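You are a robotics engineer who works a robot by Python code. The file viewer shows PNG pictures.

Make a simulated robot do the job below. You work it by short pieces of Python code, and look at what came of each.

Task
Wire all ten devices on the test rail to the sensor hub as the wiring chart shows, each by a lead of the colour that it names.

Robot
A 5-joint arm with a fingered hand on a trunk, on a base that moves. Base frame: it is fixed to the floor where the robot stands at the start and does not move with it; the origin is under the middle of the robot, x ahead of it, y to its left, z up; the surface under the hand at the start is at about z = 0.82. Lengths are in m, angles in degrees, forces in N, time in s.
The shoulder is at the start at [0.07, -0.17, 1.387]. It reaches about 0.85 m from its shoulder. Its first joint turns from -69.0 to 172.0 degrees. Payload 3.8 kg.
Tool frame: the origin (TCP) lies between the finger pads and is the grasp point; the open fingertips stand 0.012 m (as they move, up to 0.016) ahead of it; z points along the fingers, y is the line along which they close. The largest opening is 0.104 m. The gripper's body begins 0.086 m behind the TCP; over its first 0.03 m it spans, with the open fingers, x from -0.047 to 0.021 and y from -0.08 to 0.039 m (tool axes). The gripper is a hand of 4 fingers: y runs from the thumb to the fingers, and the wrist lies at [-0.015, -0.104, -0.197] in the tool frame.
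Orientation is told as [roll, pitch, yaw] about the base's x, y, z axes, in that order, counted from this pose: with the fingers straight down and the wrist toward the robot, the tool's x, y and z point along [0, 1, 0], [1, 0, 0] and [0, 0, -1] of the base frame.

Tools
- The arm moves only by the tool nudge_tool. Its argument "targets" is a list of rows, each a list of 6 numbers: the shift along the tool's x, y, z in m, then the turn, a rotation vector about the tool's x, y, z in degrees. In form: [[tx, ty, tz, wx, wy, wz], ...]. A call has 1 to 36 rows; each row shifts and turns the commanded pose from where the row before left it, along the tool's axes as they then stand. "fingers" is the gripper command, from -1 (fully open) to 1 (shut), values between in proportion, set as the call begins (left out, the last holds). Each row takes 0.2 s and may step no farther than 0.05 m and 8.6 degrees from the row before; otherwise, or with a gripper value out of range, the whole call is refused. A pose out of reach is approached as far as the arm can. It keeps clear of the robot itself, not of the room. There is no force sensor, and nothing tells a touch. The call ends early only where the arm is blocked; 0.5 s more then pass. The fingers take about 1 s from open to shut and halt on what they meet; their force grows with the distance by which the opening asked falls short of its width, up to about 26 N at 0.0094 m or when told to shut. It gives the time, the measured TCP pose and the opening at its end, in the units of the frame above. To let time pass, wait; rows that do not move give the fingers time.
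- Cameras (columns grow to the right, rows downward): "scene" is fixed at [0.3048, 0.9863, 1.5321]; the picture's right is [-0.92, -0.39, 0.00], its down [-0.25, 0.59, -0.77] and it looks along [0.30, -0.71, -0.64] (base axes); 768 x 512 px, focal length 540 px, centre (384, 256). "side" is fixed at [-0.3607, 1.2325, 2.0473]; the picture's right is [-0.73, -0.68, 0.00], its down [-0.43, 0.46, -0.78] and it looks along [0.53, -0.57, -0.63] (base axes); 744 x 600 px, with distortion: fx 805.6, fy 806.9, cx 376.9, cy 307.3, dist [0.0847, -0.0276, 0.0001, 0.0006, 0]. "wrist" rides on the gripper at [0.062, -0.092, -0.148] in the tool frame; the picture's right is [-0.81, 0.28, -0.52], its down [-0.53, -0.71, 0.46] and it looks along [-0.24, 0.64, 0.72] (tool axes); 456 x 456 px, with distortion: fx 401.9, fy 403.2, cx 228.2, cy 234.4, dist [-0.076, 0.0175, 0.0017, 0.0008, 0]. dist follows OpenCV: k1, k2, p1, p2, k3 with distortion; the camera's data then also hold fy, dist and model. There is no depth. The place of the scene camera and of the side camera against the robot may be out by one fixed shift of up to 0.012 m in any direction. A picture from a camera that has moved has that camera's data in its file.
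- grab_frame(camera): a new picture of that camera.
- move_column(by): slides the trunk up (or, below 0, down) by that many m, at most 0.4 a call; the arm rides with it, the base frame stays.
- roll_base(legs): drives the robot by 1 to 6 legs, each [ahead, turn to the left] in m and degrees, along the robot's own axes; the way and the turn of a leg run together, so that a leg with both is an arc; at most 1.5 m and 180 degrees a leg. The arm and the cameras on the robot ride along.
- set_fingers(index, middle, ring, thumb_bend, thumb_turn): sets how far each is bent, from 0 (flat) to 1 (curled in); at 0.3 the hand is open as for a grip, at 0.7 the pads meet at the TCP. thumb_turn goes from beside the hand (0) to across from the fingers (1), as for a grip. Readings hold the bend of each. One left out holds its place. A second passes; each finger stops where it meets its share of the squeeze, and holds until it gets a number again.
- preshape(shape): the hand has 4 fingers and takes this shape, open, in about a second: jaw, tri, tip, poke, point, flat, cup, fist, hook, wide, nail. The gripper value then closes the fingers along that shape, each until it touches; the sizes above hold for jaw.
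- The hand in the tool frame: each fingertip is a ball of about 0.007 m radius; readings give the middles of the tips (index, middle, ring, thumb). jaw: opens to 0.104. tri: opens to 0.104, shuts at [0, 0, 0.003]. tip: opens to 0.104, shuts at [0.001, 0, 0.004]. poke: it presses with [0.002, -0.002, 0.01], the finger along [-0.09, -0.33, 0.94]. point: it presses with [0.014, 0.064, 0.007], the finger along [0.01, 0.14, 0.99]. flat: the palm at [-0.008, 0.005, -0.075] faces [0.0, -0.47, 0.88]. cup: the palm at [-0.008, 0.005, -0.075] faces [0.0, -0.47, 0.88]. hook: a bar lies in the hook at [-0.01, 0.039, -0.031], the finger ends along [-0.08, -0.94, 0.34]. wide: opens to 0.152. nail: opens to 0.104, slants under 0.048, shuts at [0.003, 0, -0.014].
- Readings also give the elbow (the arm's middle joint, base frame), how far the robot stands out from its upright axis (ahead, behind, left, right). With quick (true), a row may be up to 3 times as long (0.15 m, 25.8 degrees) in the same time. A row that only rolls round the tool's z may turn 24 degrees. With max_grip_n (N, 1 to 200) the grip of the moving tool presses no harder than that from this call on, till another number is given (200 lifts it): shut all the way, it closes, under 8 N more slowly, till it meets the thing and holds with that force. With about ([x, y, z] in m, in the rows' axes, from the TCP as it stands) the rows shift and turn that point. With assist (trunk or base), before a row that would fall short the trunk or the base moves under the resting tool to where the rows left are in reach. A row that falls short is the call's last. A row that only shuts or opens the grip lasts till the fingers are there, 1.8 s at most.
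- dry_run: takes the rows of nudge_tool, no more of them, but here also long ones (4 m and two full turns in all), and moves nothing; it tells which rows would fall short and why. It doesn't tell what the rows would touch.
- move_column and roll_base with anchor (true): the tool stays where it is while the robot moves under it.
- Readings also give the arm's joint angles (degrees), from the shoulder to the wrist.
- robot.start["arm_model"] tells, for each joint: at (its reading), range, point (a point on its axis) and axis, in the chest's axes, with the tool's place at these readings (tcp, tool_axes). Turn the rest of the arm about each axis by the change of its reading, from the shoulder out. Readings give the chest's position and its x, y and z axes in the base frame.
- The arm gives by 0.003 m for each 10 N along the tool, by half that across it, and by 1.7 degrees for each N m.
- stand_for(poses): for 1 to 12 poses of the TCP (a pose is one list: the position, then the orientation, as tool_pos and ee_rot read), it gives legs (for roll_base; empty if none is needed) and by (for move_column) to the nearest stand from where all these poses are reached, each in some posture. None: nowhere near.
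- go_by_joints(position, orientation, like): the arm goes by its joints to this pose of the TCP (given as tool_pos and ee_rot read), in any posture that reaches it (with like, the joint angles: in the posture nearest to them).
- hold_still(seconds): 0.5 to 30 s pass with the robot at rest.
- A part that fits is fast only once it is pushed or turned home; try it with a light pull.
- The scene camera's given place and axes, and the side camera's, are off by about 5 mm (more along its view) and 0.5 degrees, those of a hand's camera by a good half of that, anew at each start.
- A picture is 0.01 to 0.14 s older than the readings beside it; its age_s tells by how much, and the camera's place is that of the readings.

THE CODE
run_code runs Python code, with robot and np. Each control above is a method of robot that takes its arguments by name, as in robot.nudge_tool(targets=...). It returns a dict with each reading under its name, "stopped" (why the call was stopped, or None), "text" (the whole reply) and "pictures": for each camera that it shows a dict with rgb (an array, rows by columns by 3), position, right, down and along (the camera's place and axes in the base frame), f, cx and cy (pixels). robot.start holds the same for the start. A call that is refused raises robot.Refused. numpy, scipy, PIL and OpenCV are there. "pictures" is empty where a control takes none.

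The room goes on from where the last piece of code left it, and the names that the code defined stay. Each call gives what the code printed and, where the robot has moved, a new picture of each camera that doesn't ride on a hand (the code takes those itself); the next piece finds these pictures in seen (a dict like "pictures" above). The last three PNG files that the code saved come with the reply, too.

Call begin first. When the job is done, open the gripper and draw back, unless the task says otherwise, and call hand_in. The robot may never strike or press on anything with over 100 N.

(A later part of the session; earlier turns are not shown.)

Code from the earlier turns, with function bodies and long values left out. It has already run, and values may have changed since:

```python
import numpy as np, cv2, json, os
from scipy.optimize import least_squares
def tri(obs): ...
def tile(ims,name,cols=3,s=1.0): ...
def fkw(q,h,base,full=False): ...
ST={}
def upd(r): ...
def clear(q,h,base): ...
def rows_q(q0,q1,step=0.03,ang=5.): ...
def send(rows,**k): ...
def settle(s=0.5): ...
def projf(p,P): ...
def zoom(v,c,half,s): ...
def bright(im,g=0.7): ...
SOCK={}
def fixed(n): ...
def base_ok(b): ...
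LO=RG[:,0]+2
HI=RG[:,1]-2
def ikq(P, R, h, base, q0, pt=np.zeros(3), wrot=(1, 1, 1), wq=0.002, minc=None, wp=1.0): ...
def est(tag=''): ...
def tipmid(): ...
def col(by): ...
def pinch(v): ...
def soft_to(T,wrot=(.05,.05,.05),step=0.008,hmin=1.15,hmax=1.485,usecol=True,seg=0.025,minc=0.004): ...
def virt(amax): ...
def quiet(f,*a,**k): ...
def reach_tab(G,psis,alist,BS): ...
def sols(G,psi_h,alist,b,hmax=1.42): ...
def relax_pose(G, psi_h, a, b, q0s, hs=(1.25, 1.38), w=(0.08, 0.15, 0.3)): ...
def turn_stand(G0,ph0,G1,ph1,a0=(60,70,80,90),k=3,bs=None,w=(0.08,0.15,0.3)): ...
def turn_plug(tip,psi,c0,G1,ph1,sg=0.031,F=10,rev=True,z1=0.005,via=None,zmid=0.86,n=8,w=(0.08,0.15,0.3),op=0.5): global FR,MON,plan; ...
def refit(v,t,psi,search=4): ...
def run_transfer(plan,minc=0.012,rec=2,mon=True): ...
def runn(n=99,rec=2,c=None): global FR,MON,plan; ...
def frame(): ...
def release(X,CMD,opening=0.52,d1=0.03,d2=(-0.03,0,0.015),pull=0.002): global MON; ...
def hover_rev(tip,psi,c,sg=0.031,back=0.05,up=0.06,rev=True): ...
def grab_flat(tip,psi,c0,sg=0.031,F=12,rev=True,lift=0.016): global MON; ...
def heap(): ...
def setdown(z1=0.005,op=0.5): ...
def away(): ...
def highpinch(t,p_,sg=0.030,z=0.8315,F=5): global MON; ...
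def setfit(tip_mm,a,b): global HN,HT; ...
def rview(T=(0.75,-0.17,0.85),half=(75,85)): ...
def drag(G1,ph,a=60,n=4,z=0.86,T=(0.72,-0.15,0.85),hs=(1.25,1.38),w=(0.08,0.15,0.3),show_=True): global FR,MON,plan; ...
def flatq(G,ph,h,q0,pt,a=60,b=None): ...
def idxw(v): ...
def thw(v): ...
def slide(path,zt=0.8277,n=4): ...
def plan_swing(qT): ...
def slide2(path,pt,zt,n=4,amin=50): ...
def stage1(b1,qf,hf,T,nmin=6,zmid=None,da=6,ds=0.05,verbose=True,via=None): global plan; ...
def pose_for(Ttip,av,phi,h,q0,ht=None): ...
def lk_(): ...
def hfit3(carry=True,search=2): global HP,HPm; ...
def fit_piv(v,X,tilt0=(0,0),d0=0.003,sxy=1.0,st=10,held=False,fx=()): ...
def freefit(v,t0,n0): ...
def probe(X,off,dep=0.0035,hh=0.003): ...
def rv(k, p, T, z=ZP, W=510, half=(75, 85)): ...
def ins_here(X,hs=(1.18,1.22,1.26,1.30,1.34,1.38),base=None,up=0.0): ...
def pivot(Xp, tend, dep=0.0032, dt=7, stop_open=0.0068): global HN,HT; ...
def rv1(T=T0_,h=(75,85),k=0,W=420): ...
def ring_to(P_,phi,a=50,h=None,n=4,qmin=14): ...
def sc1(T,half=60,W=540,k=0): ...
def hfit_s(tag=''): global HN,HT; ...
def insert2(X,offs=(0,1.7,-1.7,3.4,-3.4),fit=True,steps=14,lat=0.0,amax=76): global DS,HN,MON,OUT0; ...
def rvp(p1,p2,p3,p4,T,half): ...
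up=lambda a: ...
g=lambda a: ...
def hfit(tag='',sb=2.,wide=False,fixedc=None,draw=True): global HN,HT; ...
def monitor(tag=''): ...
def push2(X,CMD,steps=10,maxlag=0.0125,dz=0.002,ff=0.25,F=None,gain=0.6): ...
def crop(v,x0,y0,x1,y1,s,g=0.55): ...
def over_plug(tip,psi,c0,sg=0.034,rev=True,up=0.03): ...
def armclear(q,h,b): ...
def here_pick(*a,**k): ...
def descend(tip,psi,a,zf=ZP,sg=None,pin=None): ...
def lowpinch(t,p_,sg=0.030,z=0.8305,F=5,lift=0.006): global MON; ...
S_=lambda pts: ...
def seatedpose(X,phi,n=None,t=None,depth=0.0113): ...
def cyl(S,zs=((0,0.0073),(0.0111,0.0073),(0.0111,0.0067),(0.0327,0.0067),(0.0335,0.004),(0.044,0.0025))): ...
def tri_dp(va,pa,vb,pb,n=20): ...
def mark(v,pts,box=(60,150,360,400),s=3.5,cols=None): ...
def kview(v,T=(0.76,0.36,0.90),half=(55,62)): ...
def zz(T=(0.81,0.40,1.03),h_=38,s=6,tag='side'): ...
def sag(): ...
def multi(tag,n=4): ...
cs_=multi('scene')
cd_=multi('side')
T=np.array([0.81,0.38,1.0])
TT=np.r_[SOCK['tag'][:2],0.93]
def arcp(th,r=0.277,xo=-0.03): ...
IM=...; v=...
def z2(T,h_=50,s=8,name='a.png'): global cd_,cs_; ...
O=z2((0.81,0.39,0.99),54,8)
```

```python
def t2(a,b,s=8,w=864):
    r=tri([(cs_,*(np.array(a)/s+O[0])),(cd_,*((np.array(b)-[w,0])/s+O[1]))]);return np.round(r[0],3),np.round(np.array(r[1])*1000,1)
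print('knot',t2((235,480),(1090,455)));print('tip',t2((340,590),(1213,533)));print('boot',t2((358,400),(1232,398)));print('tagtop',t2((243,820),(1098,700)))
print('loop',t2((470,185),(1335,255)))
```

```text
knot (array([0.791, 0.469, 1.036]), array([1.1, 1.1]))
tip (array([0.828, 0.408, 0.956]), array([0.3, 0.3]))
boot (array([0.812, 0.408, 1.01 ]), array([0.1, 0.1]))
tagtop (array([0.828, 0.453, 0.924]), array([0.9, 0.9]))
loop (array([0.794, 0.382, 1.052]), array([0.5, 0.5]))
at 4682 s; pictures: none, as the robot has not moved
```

```python
K=np.array([0.791,0.469,1.036]);IM=[]
for th,r_ in ((35,0.176),(45,0.180),(55,0.186)):
    v=soft_to(K+[-0.005,r_*np.sin(np.radians(th)),r_*np.cos(np.radians(th))],wrot=(.1,.05,.1));print(th,np.round(pinch(v),3),sag(),ST['h']);IM+=[zz((0.81,0.42,1.0),55,5,'side')]
tile(IM,'b.png',3);O=z2((0.81,0.39,0.99),54,8)
```

```text
35 [0.786 0.571 1.179] (np.float64(-272.5392534922424), -272.79999999999995, array([ 36.4,   3. ,  74.7, -36.9,  12.4])) 1.4413
Traceback (most recent call last):
  File "code520", line 3, in <module>
    v=soft_to(K+[-0.005,r_*np.sin(np.radians(th)),r_*np.cos(np.radians(th))],wrot=(.1,.05,.1));print(th,np.round(pinch(v),3),sag(),ST['h']);IM+=[zz((0.81,0.42,1.0),55,5,'side')]
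  File "code93", line 11, in soft_to
    qn,ep,er=ikq(P+dd*j/k,R,ST['h'],ST['base'],q,pt=m,wrot=wrot,wq=0.03);assert np.linalg.norm(ep)<3,('reach',ep,qn);assert clear(qn,ST['h'],ST['base'])>minc,'clear';rows+=list(rows_q(q,qn,0.03,3));q=qn
                                                                                ^^^^^^^^^^^^^^^^^^^^
AssertionError: ('reach', array([ 2.0797, -3.5352,  0.1767]), array([33.3411,  3.    , 63.6078, -6.4625, 53.4613]))
at 4691 s; pictures: scene, side
```

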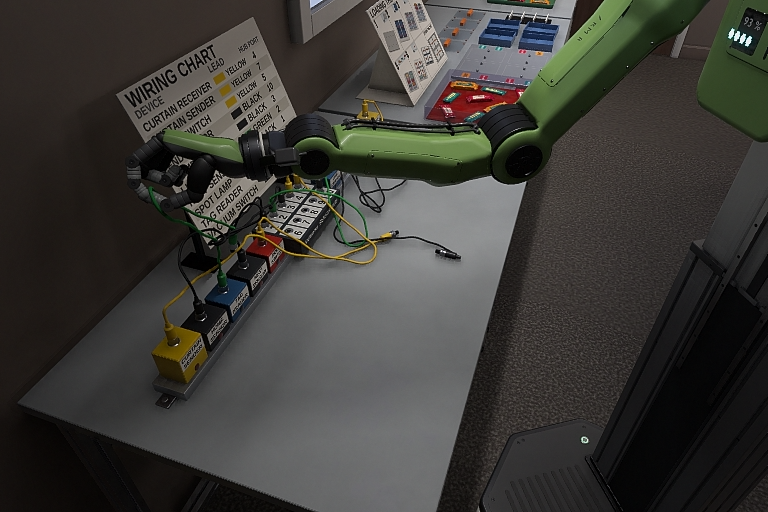

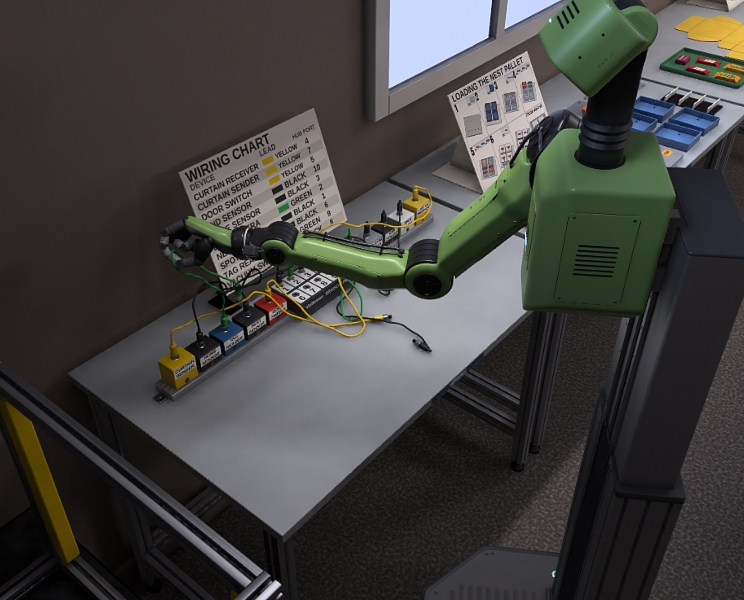

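```python
v=est(); print(np.round(pinch(v),3),sag(),ST['h'],ST['base']); kview(v,(0.79,0.5,1.06),(75,75)); O=z2((0.81,0.45,1.03),72,6); print(np.round(v['Rm'],2)); print(LO,HI)
```

```text
[0.786 0.581 1.165] (np.float64(-271.87658376899935), -272.0, array([ 33.2,   3. ,  68.8, -16.2,  40.5])) 1.4277 [ 0.069   0.2508 37.0785]
org [144.5939 148.9898] [152.7669 205.1238]
[[-0.42  0.81  0.41]
 [ 0.67 -0.03  0.74]
 [ 0.61  0.58 -0.53]]
[ -64.    3.   16. -113. -170.] [168. 145. 142. 113. 170.]
at 4691 s; pictures: b.png, a.png
```

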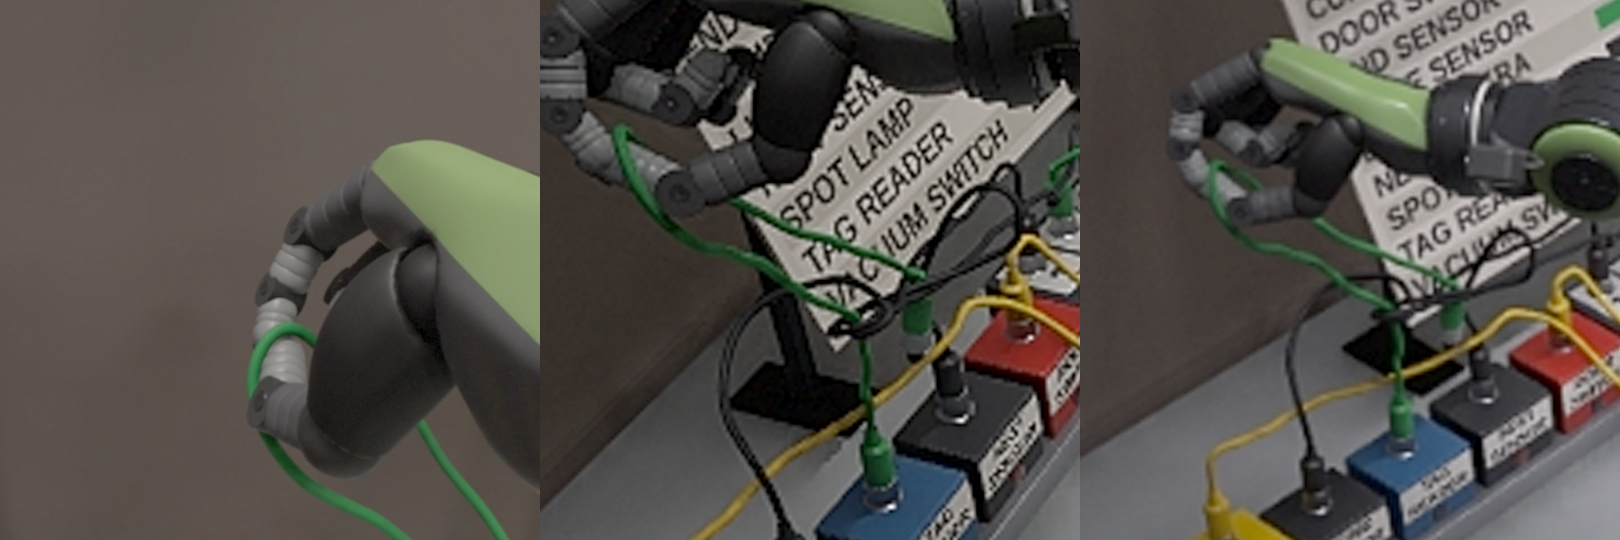

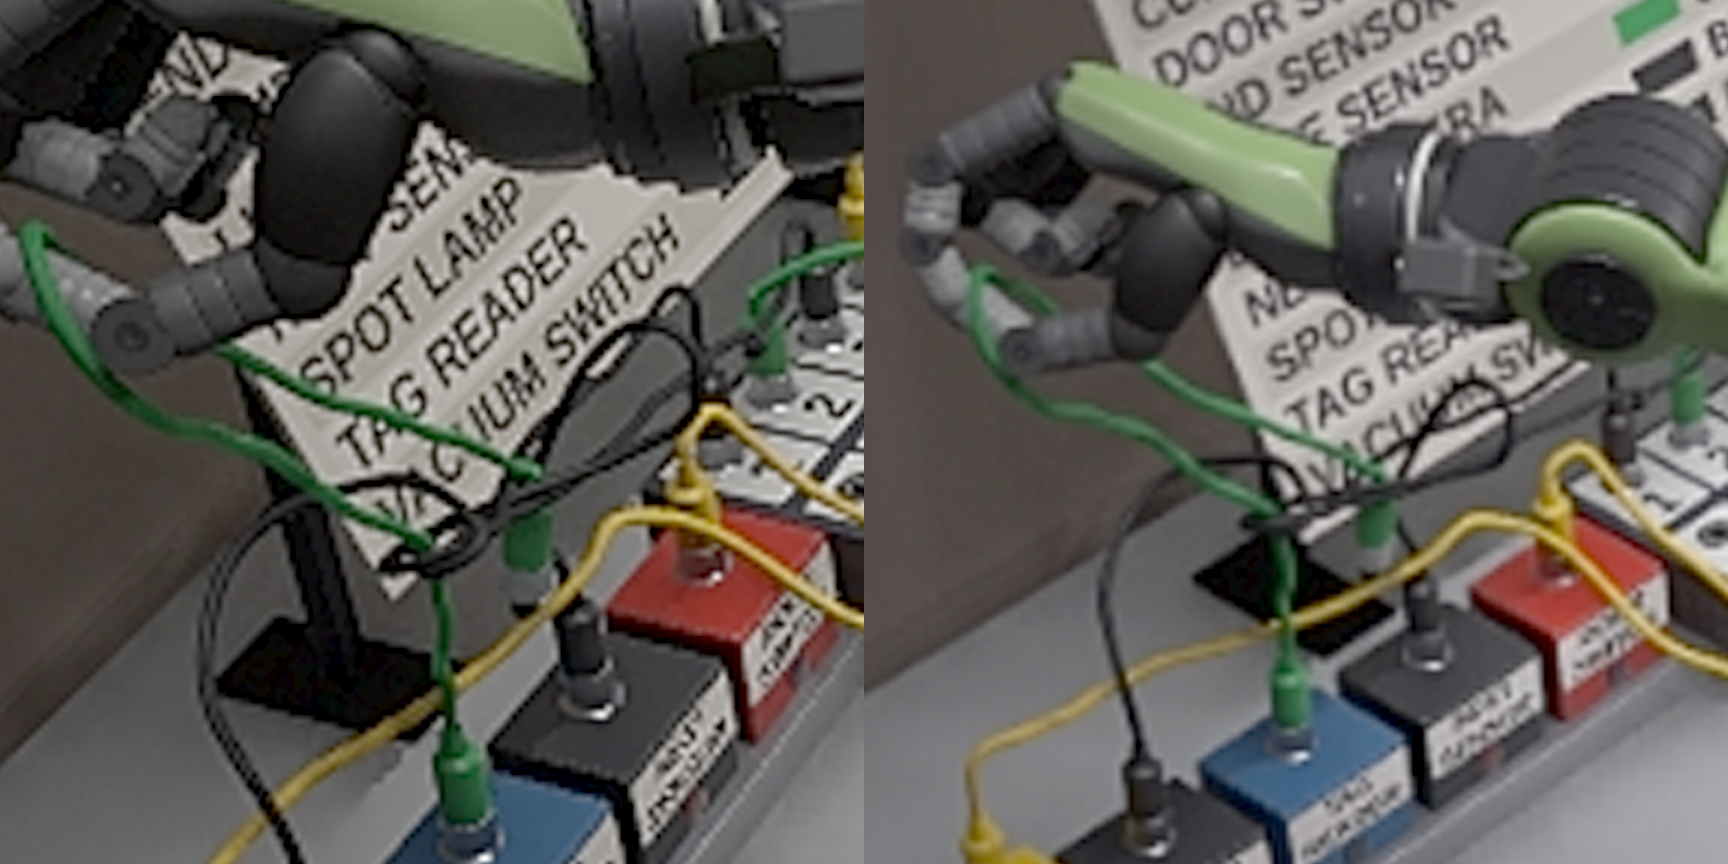

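```python
print('knot',t2((435,555),(1280,515),6));print('tip',t2((520,608),(1365,578),6));print('boot',t2((532,468),(1380,475),6));print('tagtop',t2((452,735),(1290,650),6));print('apex',t2((35,232),(980,270),6))
```

```text
knot (array([0.806, 0.464, 1.002]), array([1.2, 1.2]))
tip (array([0.821, 0.422, 0.944]), array([1., 1.]))
boot (array([0.807, 0.419, 0.997]), array([0.8, 0.8]))
tagtop (array([0.824, 0.456, 0.926]), array([1.3, 1.3]))
apex (array([0.777, 0.578, 1.177]), array([0.7, 0.7]))
at 4691 s; pictures: none, as the robot has not moved
```

```python
P0=pinch(est())
for b3 in (50,55,60,65):
    b=np.array([ST['base'][0],ST['base'][1],b3]);P,R=fkw(ST['q'],ST['h'],ST['base']);m=tipmid()
    q,ep,er=ikq(P+R@m,R,ST['h'],b,ST['q'],pt=m,wrot=(.1,.05,.1),wq=0.03);q2_,ep2,er2=ikq(np.array([0.79,0.71,1.07]),R,1.34,b,q,pt=m,wrot=(.1,.05,.1),wq=0.03)
    print(b3,base_ok(b),np.round(q),np.round(ep,1),np.round(er),'|',np.round(q2_),np.round(ep2,1),np.round(er2),round(clear(q2_,1.34,b),3))
```

```text
50 True [ 24.  22.  78. -18.  58.] [ 0.  0. -0.] [ 2.  2. -2.] | [44. 10. 47. -8. 48.] [-0. -0.  0.] [ 6.  5. -0.] 0.165
55 True [ 19.  31.  82. -20.  66.] [ 0.  0. -0.] [ 4.  2. -3.] | [ 40.  16.  53. -10.  54.] [-0. -0.  0.] [ 6.  6. -0.] 0.165
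60 True [ 14.  40.  85. -25.  75.] [ 0.  0. -0.] [ 8. -0. -4.] | [ 35.  23.  59. -14.  61.] [-0. -0.  0.] [ 8.  6. -0.] 0.165
65 True [  8.  49.  91. -37.  82.] [ 0.  0. -0.] [11. -8. -3.] | [ 31.  30.  64. -19.  68.] [-0. -0.  0.] [10.  4.  0.] 0.167
at 4691 s; pictures: none, as the robot has not moved
```

```python
for a_ in (6,6,5):
    r=upd(robot.roll_base(legs=[[0,a_]],anchor=True));settle();v=est();print(r['stopped'],np.round(ST['base'],3),np.round(ST['q']),round(ST['h'],3),np.round(pinch(v),3))
    if np.linalg.norm(pinch(v)-P0)>0.012 or r['stopped']: break
kview(v,(0.79,0.5,1.06),(75,75))
```

```text
None [ 0.069  0.251 40.007] [ 31.   7.  72. -17.  44.] 1.428 [0.786 0.58  1.164]
None [ 0.069  0.251 42.463] [ 30.  11.  74. -18.  47.] 1.428 [0.786 0.579 1.164]
None [ 0.069  0.251 44.7  ] [ 28.  14.  75. -18.  50.] 1.428 [0.788 0.578 1.163]
at 4698 s; pictures: scene, side, b.png
```

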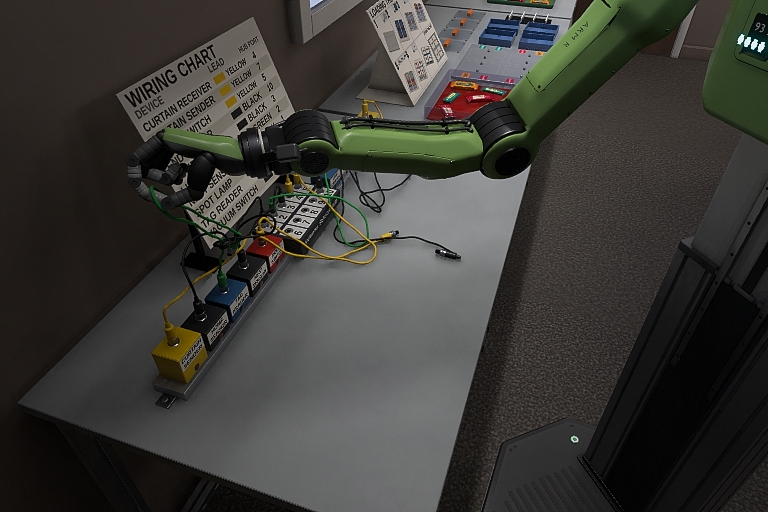

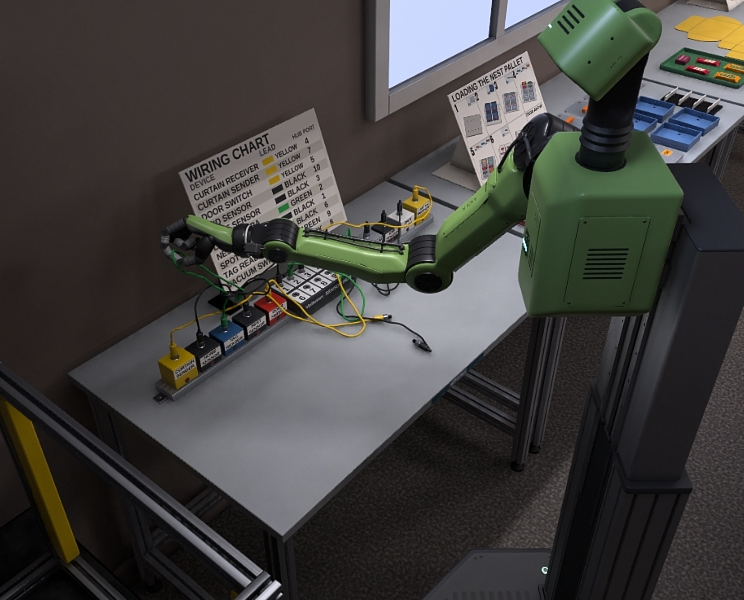

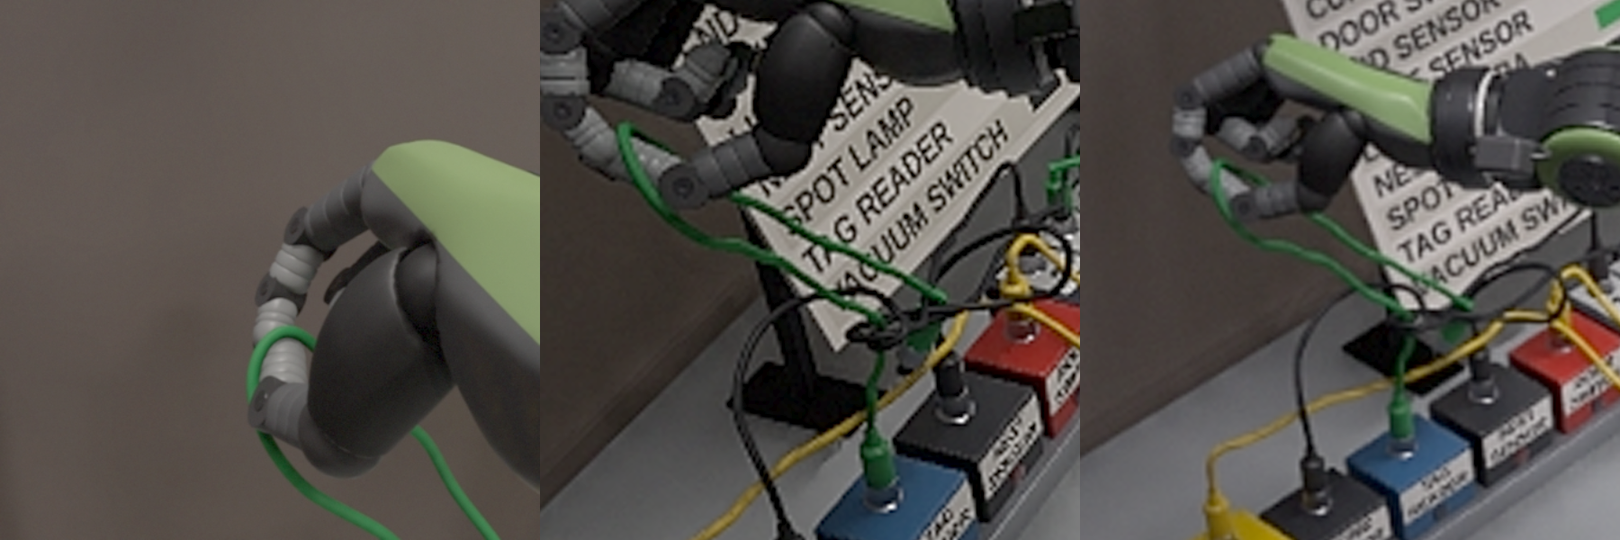

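```python
for a_ in (6,6,6):
    r=upd(robot.roll_base(legs=[[0,a_]],anchor=True));settle();v=est();print(r['stopped'],np.round(ST['base'],3),np.round(ST['q']),round(ST['h'],3),np.round(pinch(v),3))
    if np.linalg.norm(pinch(v)-P0)>0.012 or r['stopped']: break
print(r['text'][:400])
O=z2((0.81,0.39,0.97),54,8)
```

```text
None [ 0.069  0.251 46.519] [ 27.  17.  77. -19.  53.] 1.428 [0.788 0.577 1.164]
None [ 0.069  0.251 48.365] [ 25.  20.  78. -19.  56.] 1.428 [0.789 0.575 1.165]
None [ 0.069  0.251 49.961] [ 24.  23.  79. -19.  59.] 1.428 [0.79  0.574 1.165]
time: 4702.7
tool_pos: [0.799, 0.5829, 1.1555]
ee_rot: [49.3, -35.7, 1.5]
opening: 0.0
shape: nail
bend: [0.77, 1.0, 1.0, 0.53, 1.0]
fingertips: [[0.0074, 0.0009, -0.0134], [-0.0076, -0.0021, -0.0589], [-0.0248, -0.0048, -0.0643], [0.0011, -0.0053, -0.0156]]
joint angles: [23.6, 23.0, 0.0, 78.9, 0.0, -18.7, 59.0]
elbow: [0.4443, 0.2253, 1.1519]
trunk travel left (down, up): [-0.88, 0.06]
robot x, 
org [190.9711 176.0494] [195.7153 233.4165]
at 4703 s; pictures: scene, side, a.png
```

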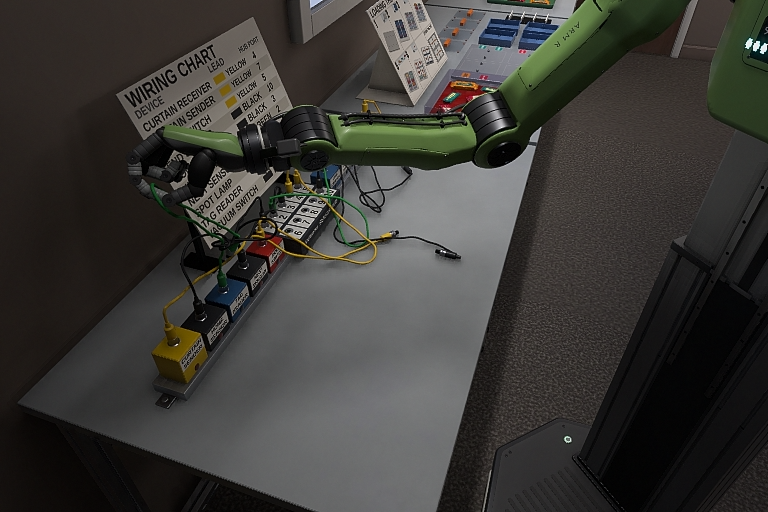

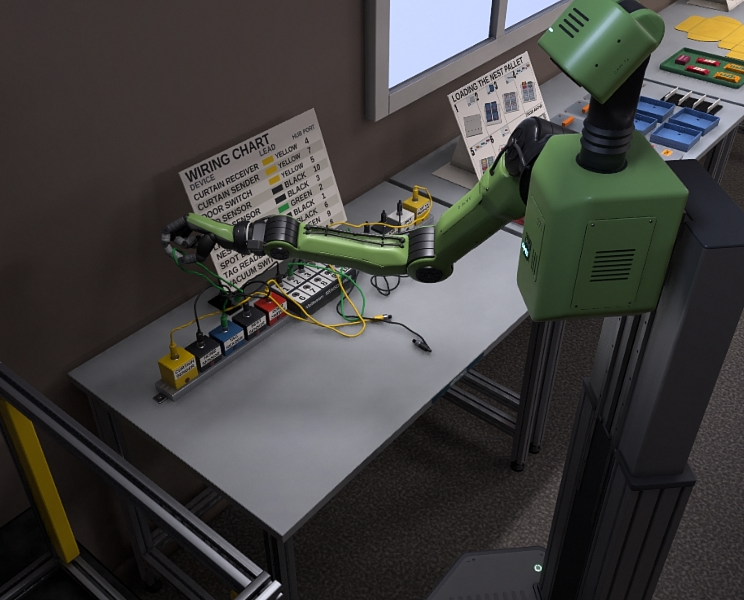

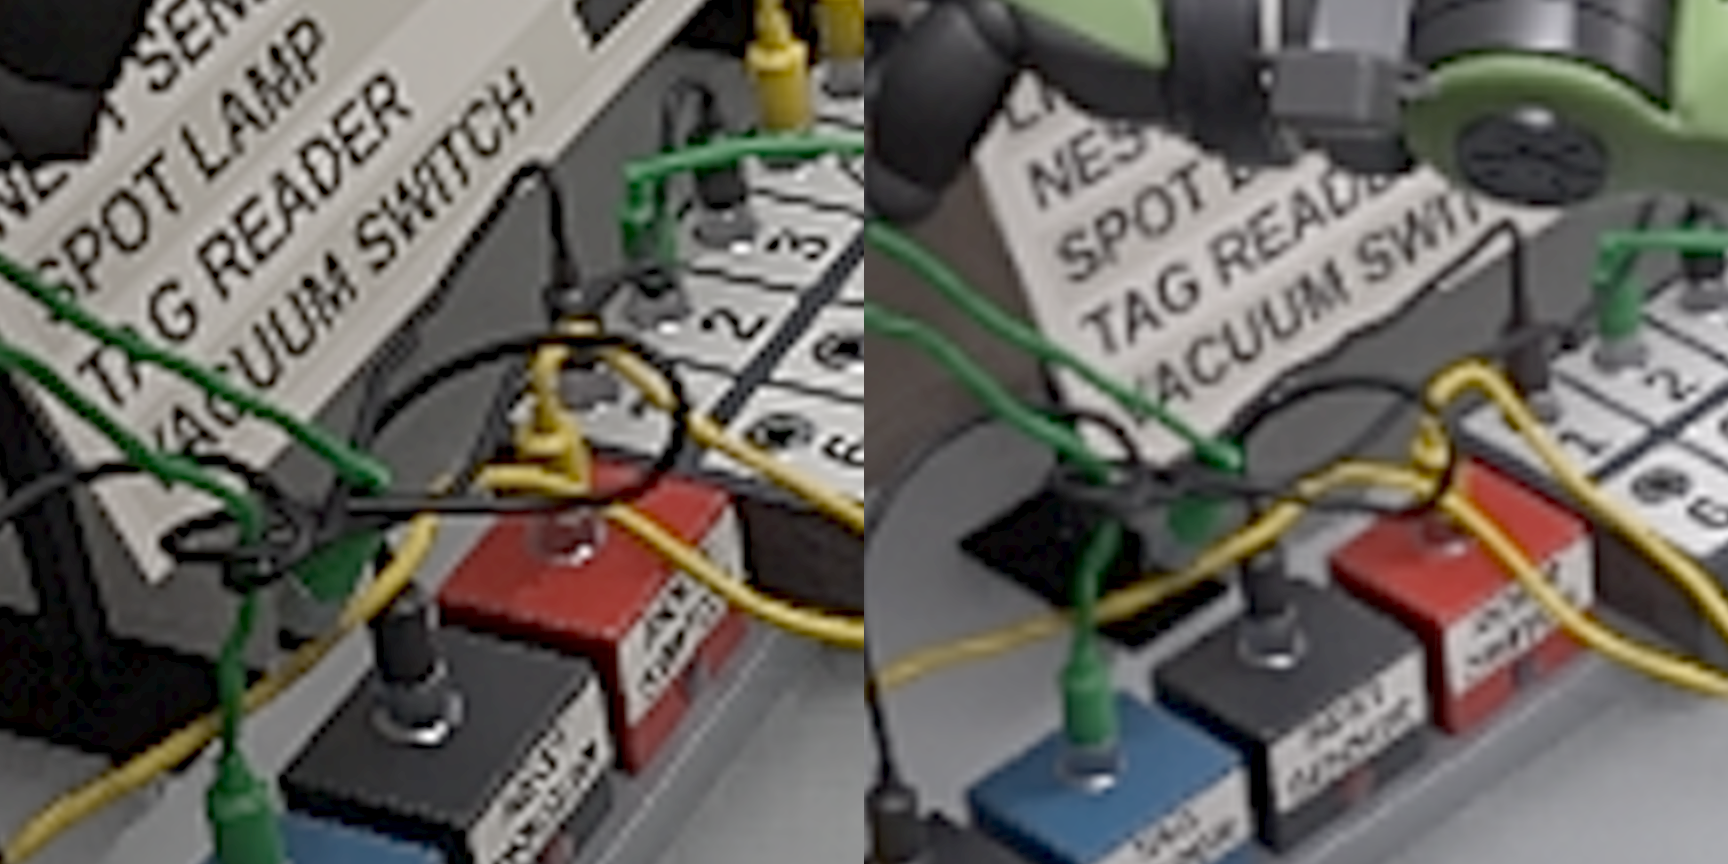

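```python
print('knot',t2((250,535),(1105,500)));print('tip',t2((285,640),(1162,570)));print('boot',t2((385,480),(1238,458)));print('loop',t2((680,420),(1448,450)))
IM=[]
for P_ in ((0.785,0.555,1.19),(0.78,0.535,1.205)):
    v=soft_to(P_,wrot=(.1,.05,.1));print(np.round(pinch(v),3),sag(),ST['h']);IM+=[zz((0.81,0.42,1.0),55,5,'side')]
tile(IM+[cv2.resize(bright(v['rgb'],0.55),(550,550))],'b.png',3);O=z2((0.81,0.42,1.02),72,6)
```

```text
knot (array([0.798, 0.462, 0.996]), array([2.1, 2.1]))
tip (array([0.833, 0.423, 0.929]), array([0.6, 0.6]))
boot (array([0.804, 0.414, 0.977]), array([0.6, 0.6]))
loop (array([0.747, 0.387, 0.992]), array([2.3, 2.3]))
[0.785 0.555 1.19 ] (np.float64(-270.9722982411005), -271.49999999999983, array([ 20.4,  25.4,  82.7, -19.5,  61.8])) 1.4523
[0.782 0.536 1.205] (np.float64(-269.97126877894885), -270.59999999999997, array([ 17.2,  28.3,  86.1, -19.7,  64.9])) 1.4661
org [157.1306 143.8356] [164.5152 202.8505]
at 4712 s; pictures: scene, side, b.png, a.png
```

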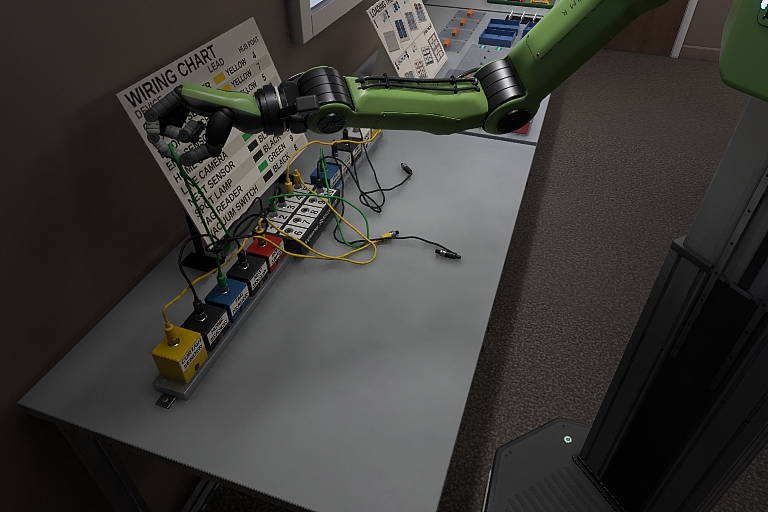

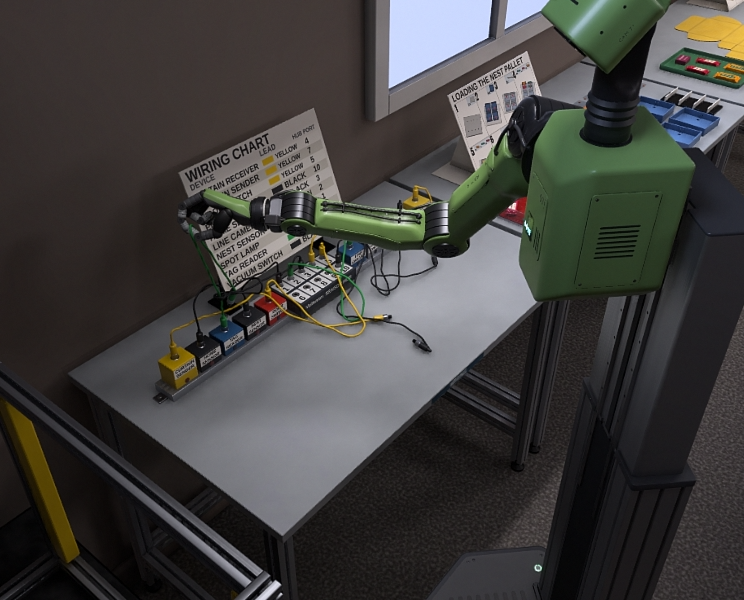

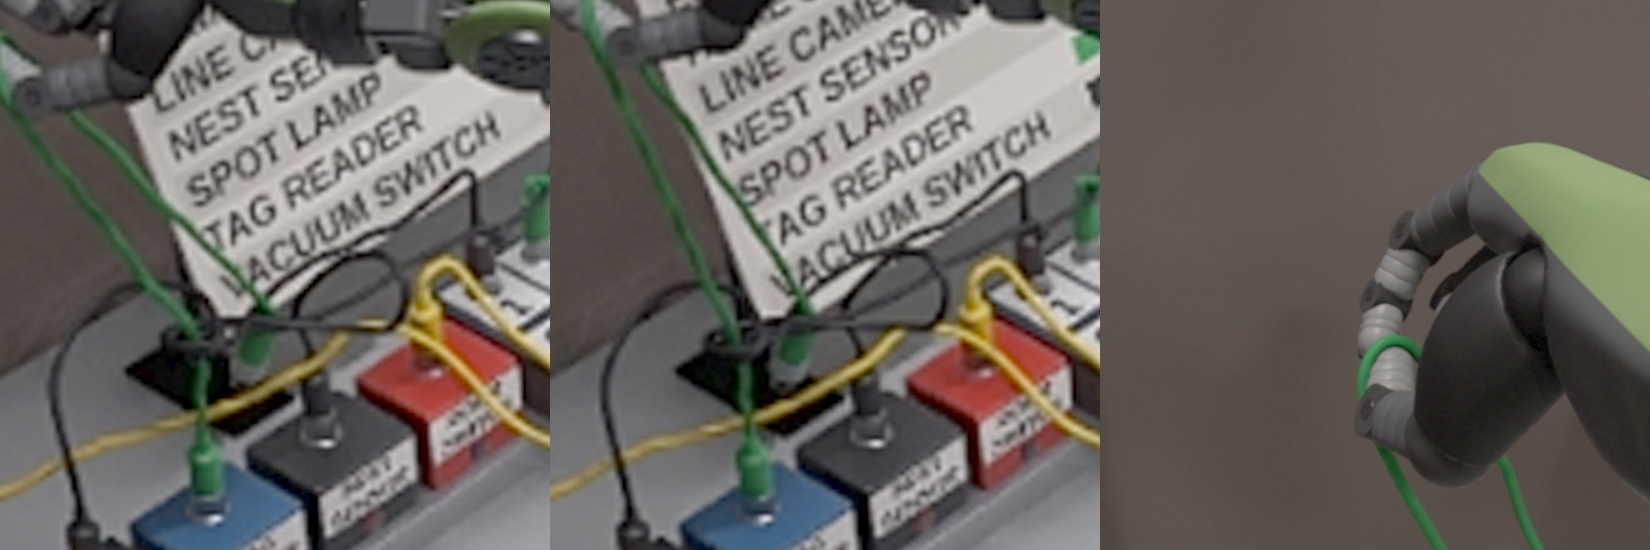

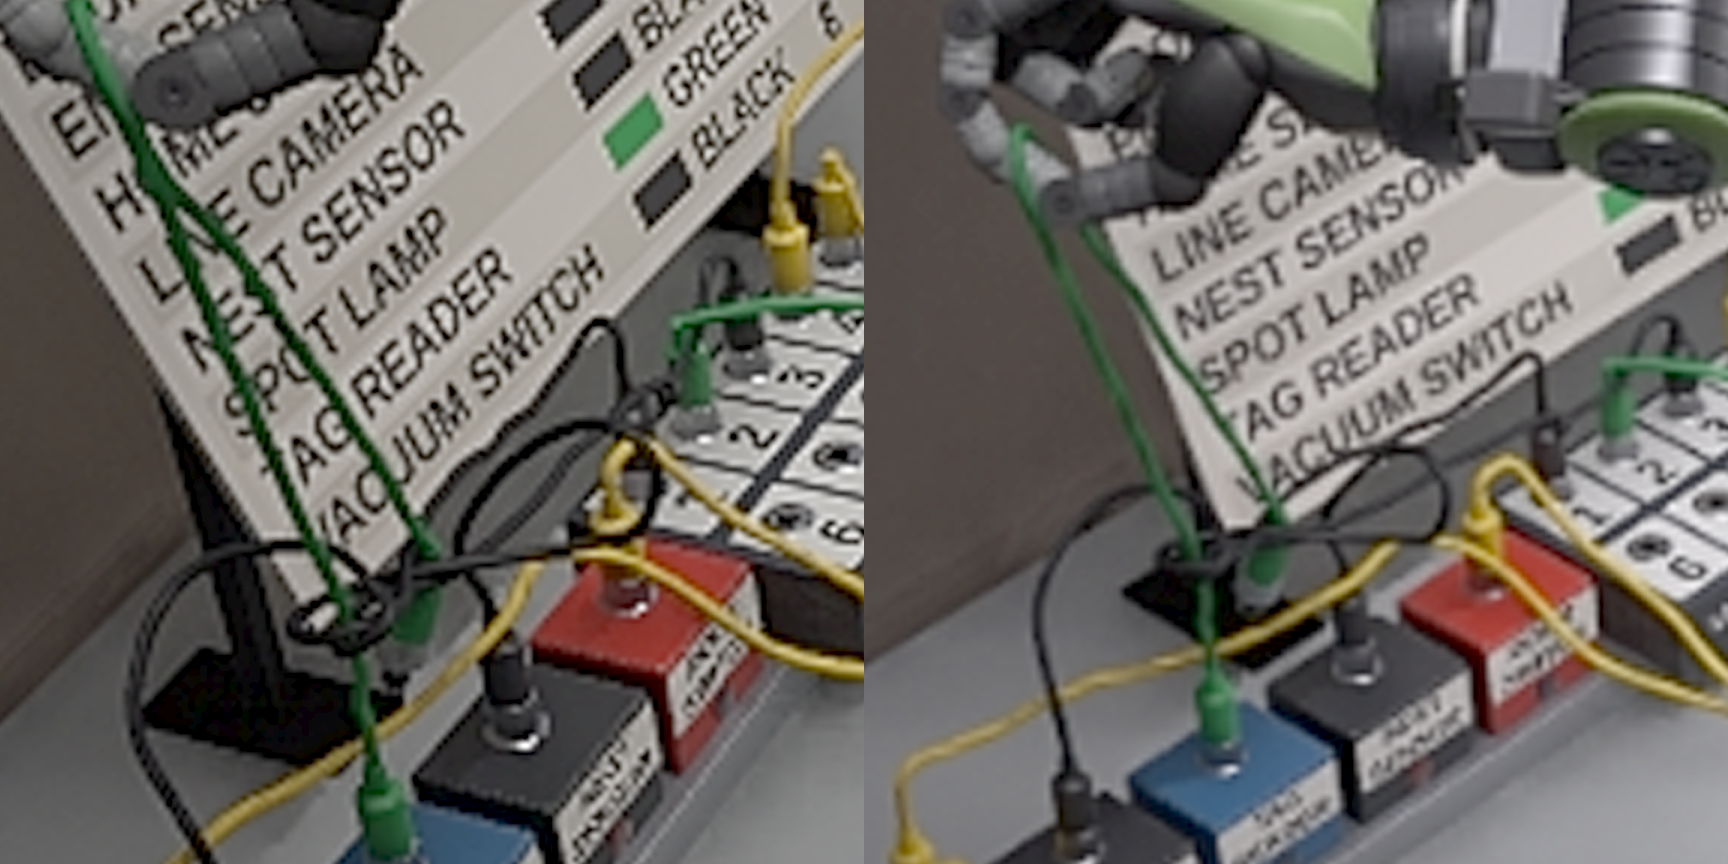

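```python
def roll5(q5,T=None,step=6):
    q=ST['q'].copy();P,R=fkw(q,ST['h'],ST['base']);m=tipmid();P=P+R@m;n=int(abs(q5-q[4])/step)+1;rows=[];q0=q.copy()
    dT=np.zeros(3) if T is None else np.array(T,float)
    for i in range(1,n+1):
        t5=q0[4]+(q5-q0[4])*i/n
        def f(x):
            qq=np.r_[x,t5];p,Rq=fkw(qq,ST['h'],ST['base']);return np.r_[(p+Rq@m-P-dT*i/n)*1000,0.05*(x-q[:4])]
        s=least_squares(f,np.clip(q[:4],LO[:4]+.1,HI[:4]-.1),bounds=(LO[:4],HI[:4]),x_scale=10.);qn=np.r_[s.x,t5];assert np.linalg.norm(s.fun[:3])<2,('reach',qn);assert clear(qn,ST['h'],ST['base'])>0.015,('clear',qn)
        rows+=list(rows_q(q,qn,0.03,4));q=qn
    r=send(rows);settle();return est()
col(-0.008);IM=[]
for q5 in (30,-5,-40):
    v=roll5(q5);print(np.round(pinch(v),3),sag(),np.round(v['Rm'][2],2));IM+=[zz((0.80,0.48,1.08),80,3.4,'side'),cv2.resize(bright(v['rgb'],0.55),(544,544))]
tile(IM[::2]+IM[1::2],'a.png',3)
```

```text
[0.781 0.536 1.198] (np.float64(-271.8978124116222), -271.70000000000005, array([ 17.6,  27.5,  87.1, -18.8,  30. ])) [ 0.07  0.78 -0.63]
[0.78  0.536 1.197] (np.float64(-268.78549564354404), -268.0, array([ 17.8,  25.5,  88.4, -18.4,  -5.2])) [-0.49  0.69 -0.53]
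[0.781 0.536 1.195] (np.float64(-265.92980943493694), -264.7999999999999, array([ 17.8,  23.1,  88.4, -17.8, -40.1])) [-0.88  0.37 -0.28]
at 4724 s; pictures: scene, side, a.png
```

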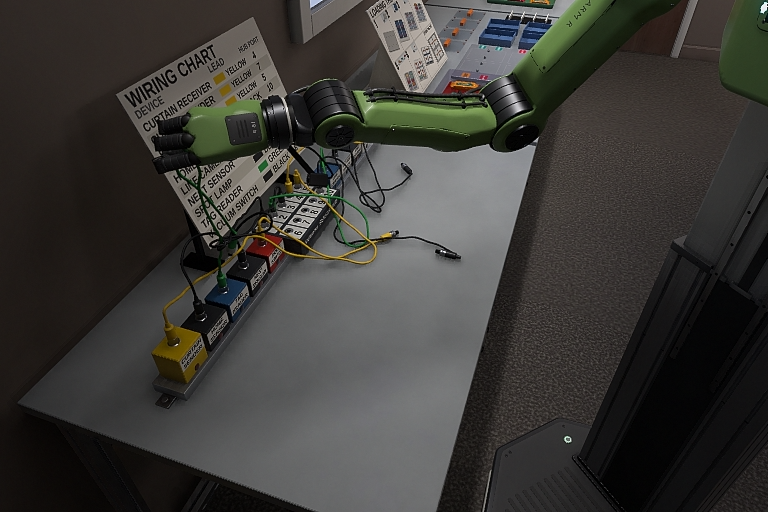

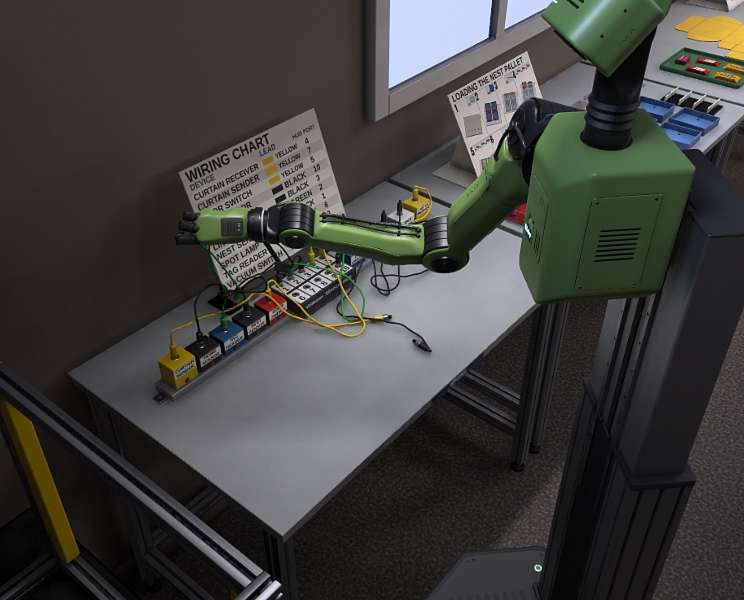

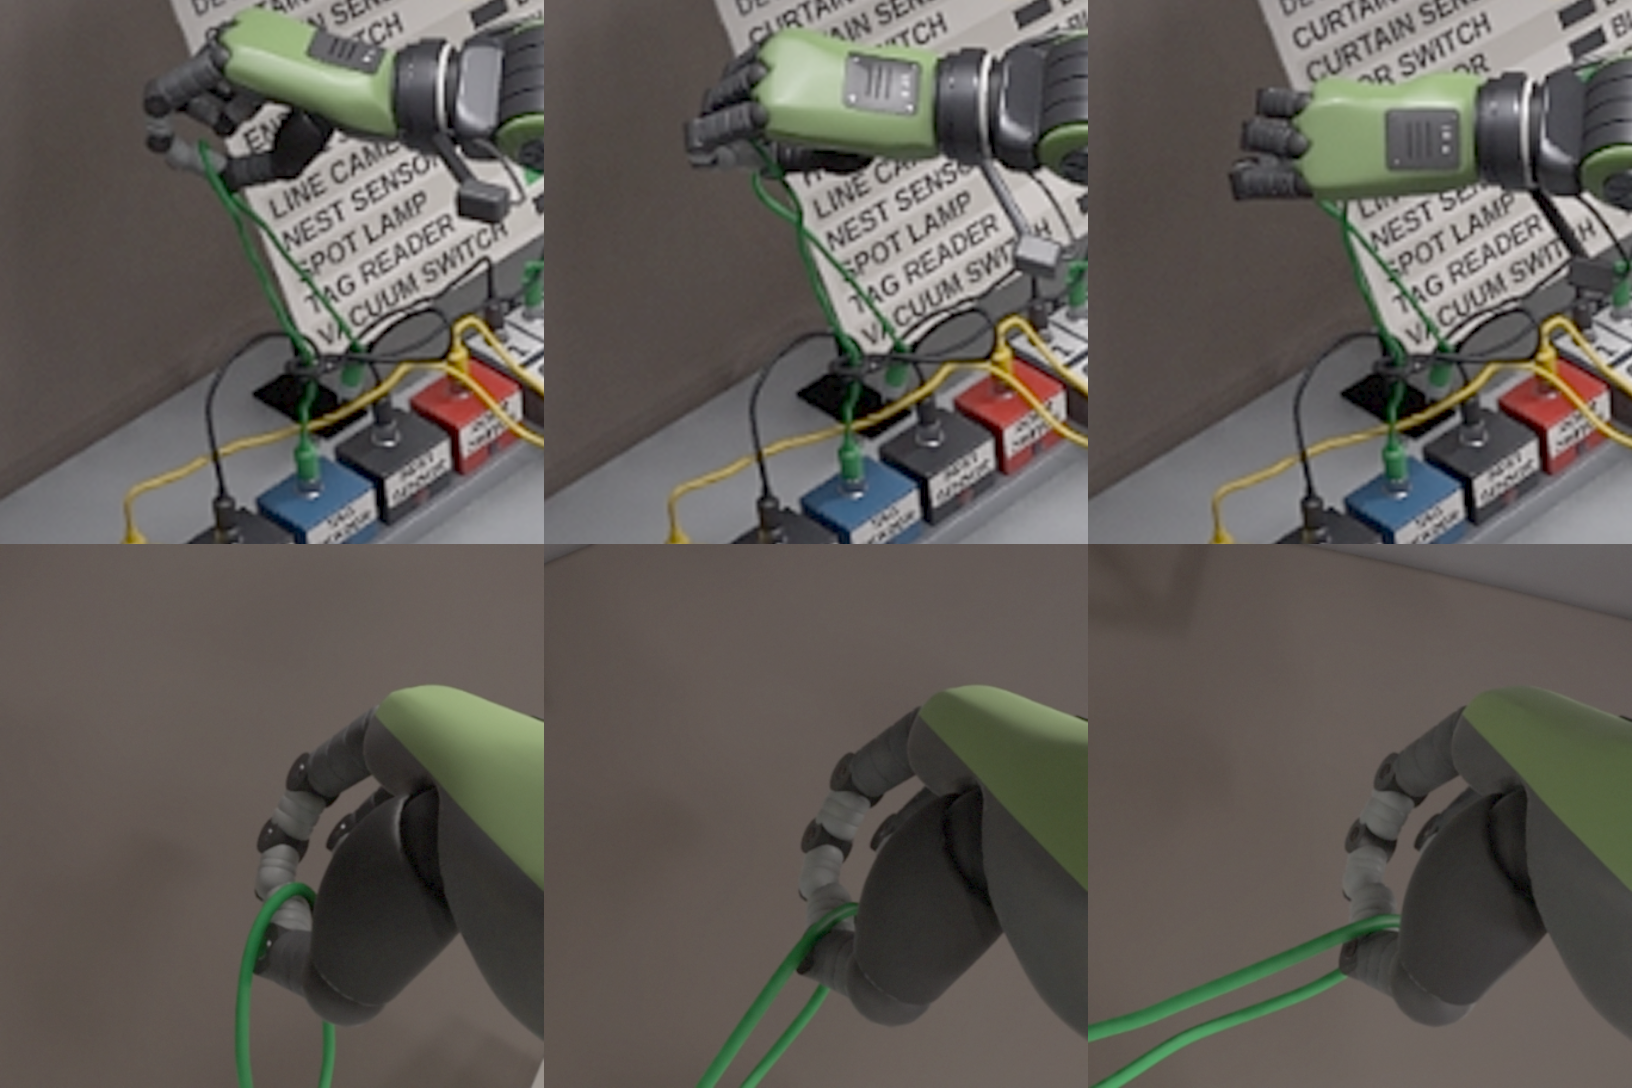

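```python
IM=[]
def sg2(): settle();return round((ST['r']['tool_pos'][2]-ST['r']['chest position'][2])*1000,1)
v=roll5(-75);IM+=[zz((0.80,0.46,1.03),60,4.5,'side')];print(np.round(pinch(v),3),sg2(),np.round(v['Rm'][2],2))
for i in range(2):
    col(0.008);print(sg2(),ST['h']);IM+=[zz((0.80,0.46,1.03),60,4.5,'side')]
v=est();IM+=[cv2.resize(bright(v['rgb'],0.55),(540,540)),zz((0.79,0.52,1.14),60,4.5,'scene'),zz((0.80,0.46,1.03),60,4.5,'scene')]
tile(IM,'a.png',3)
```

```text
[0.781 0.536 1.195] -261.8 [-1.   -0.08  0.03]
-257.3 1.4647
-261.1 1.475
at 4733 s; pictures: scene, side, a.png
```

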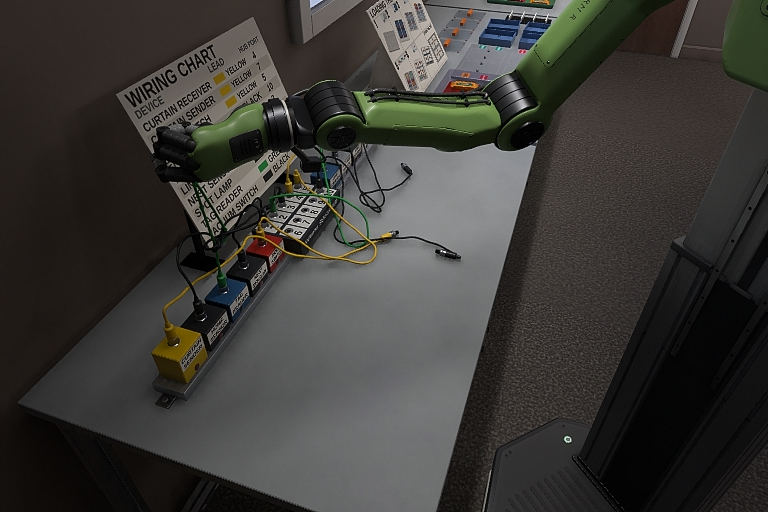

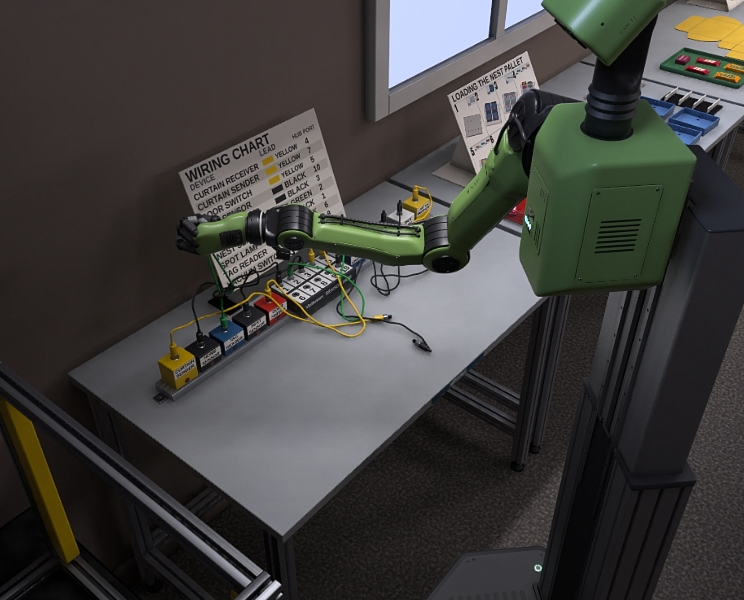

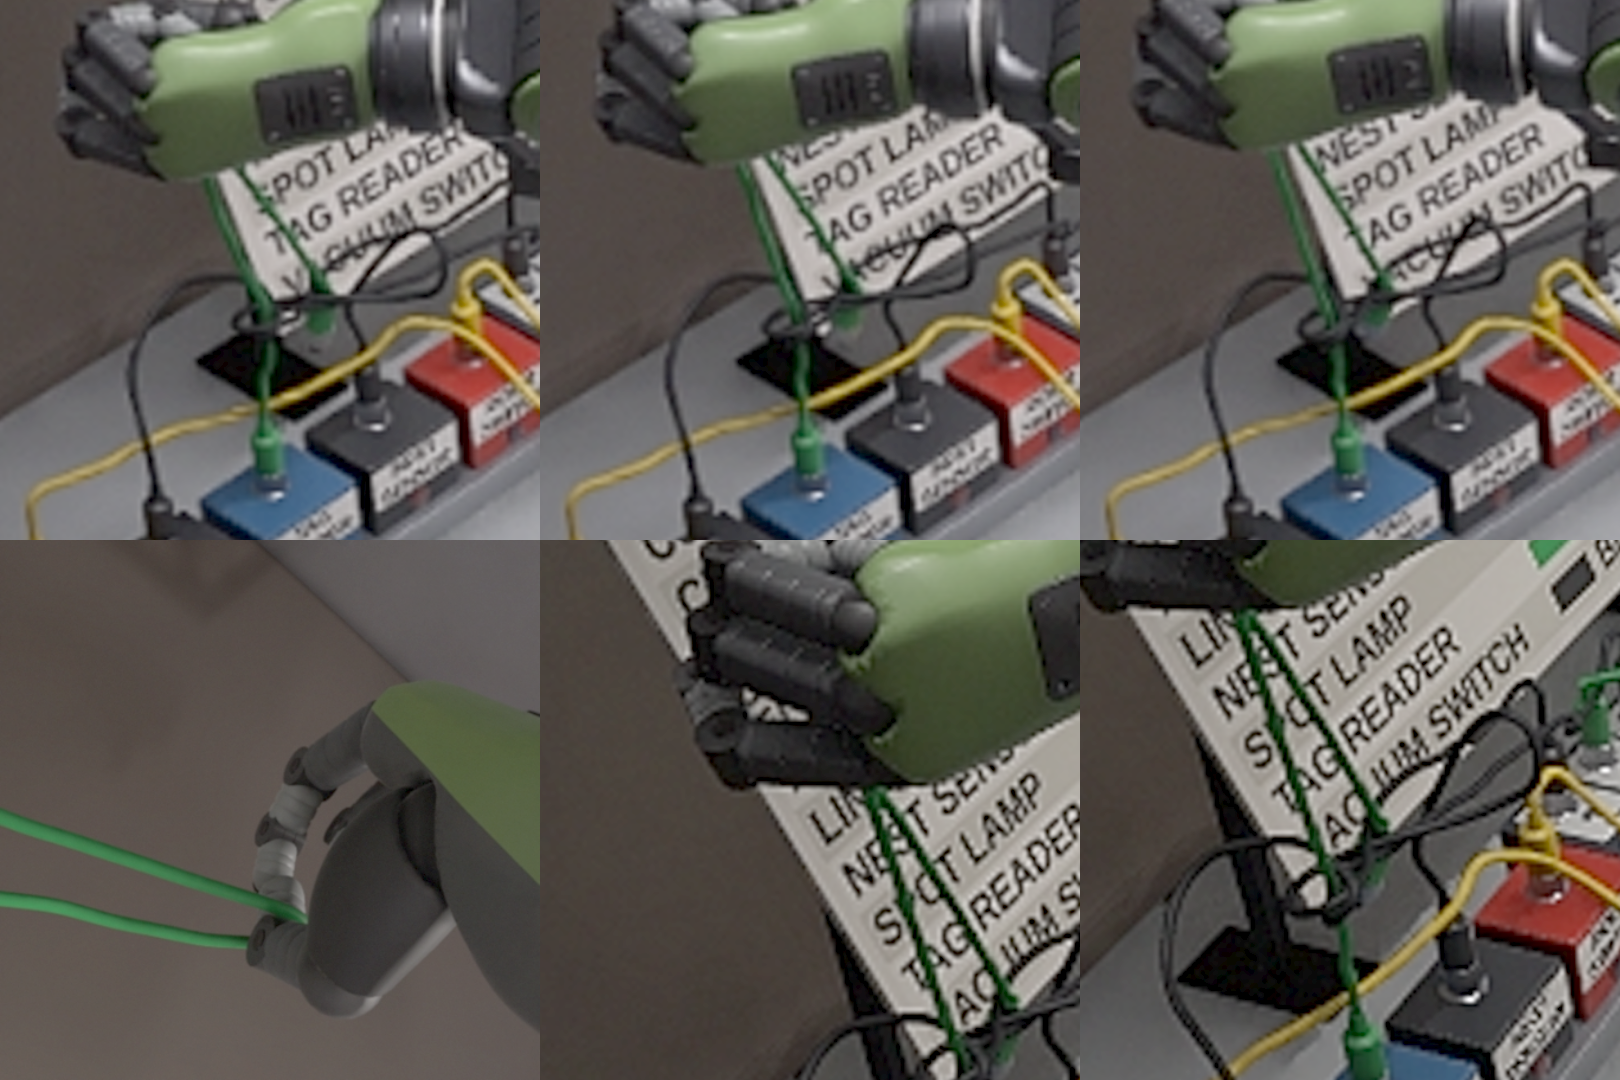

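```python
O=z2((0.81,0.42,1.0),36,12)
```

```text
org [195.4275 189.7255] [201.5072 246.3793]
at 4736 s; pictures: a.png
```

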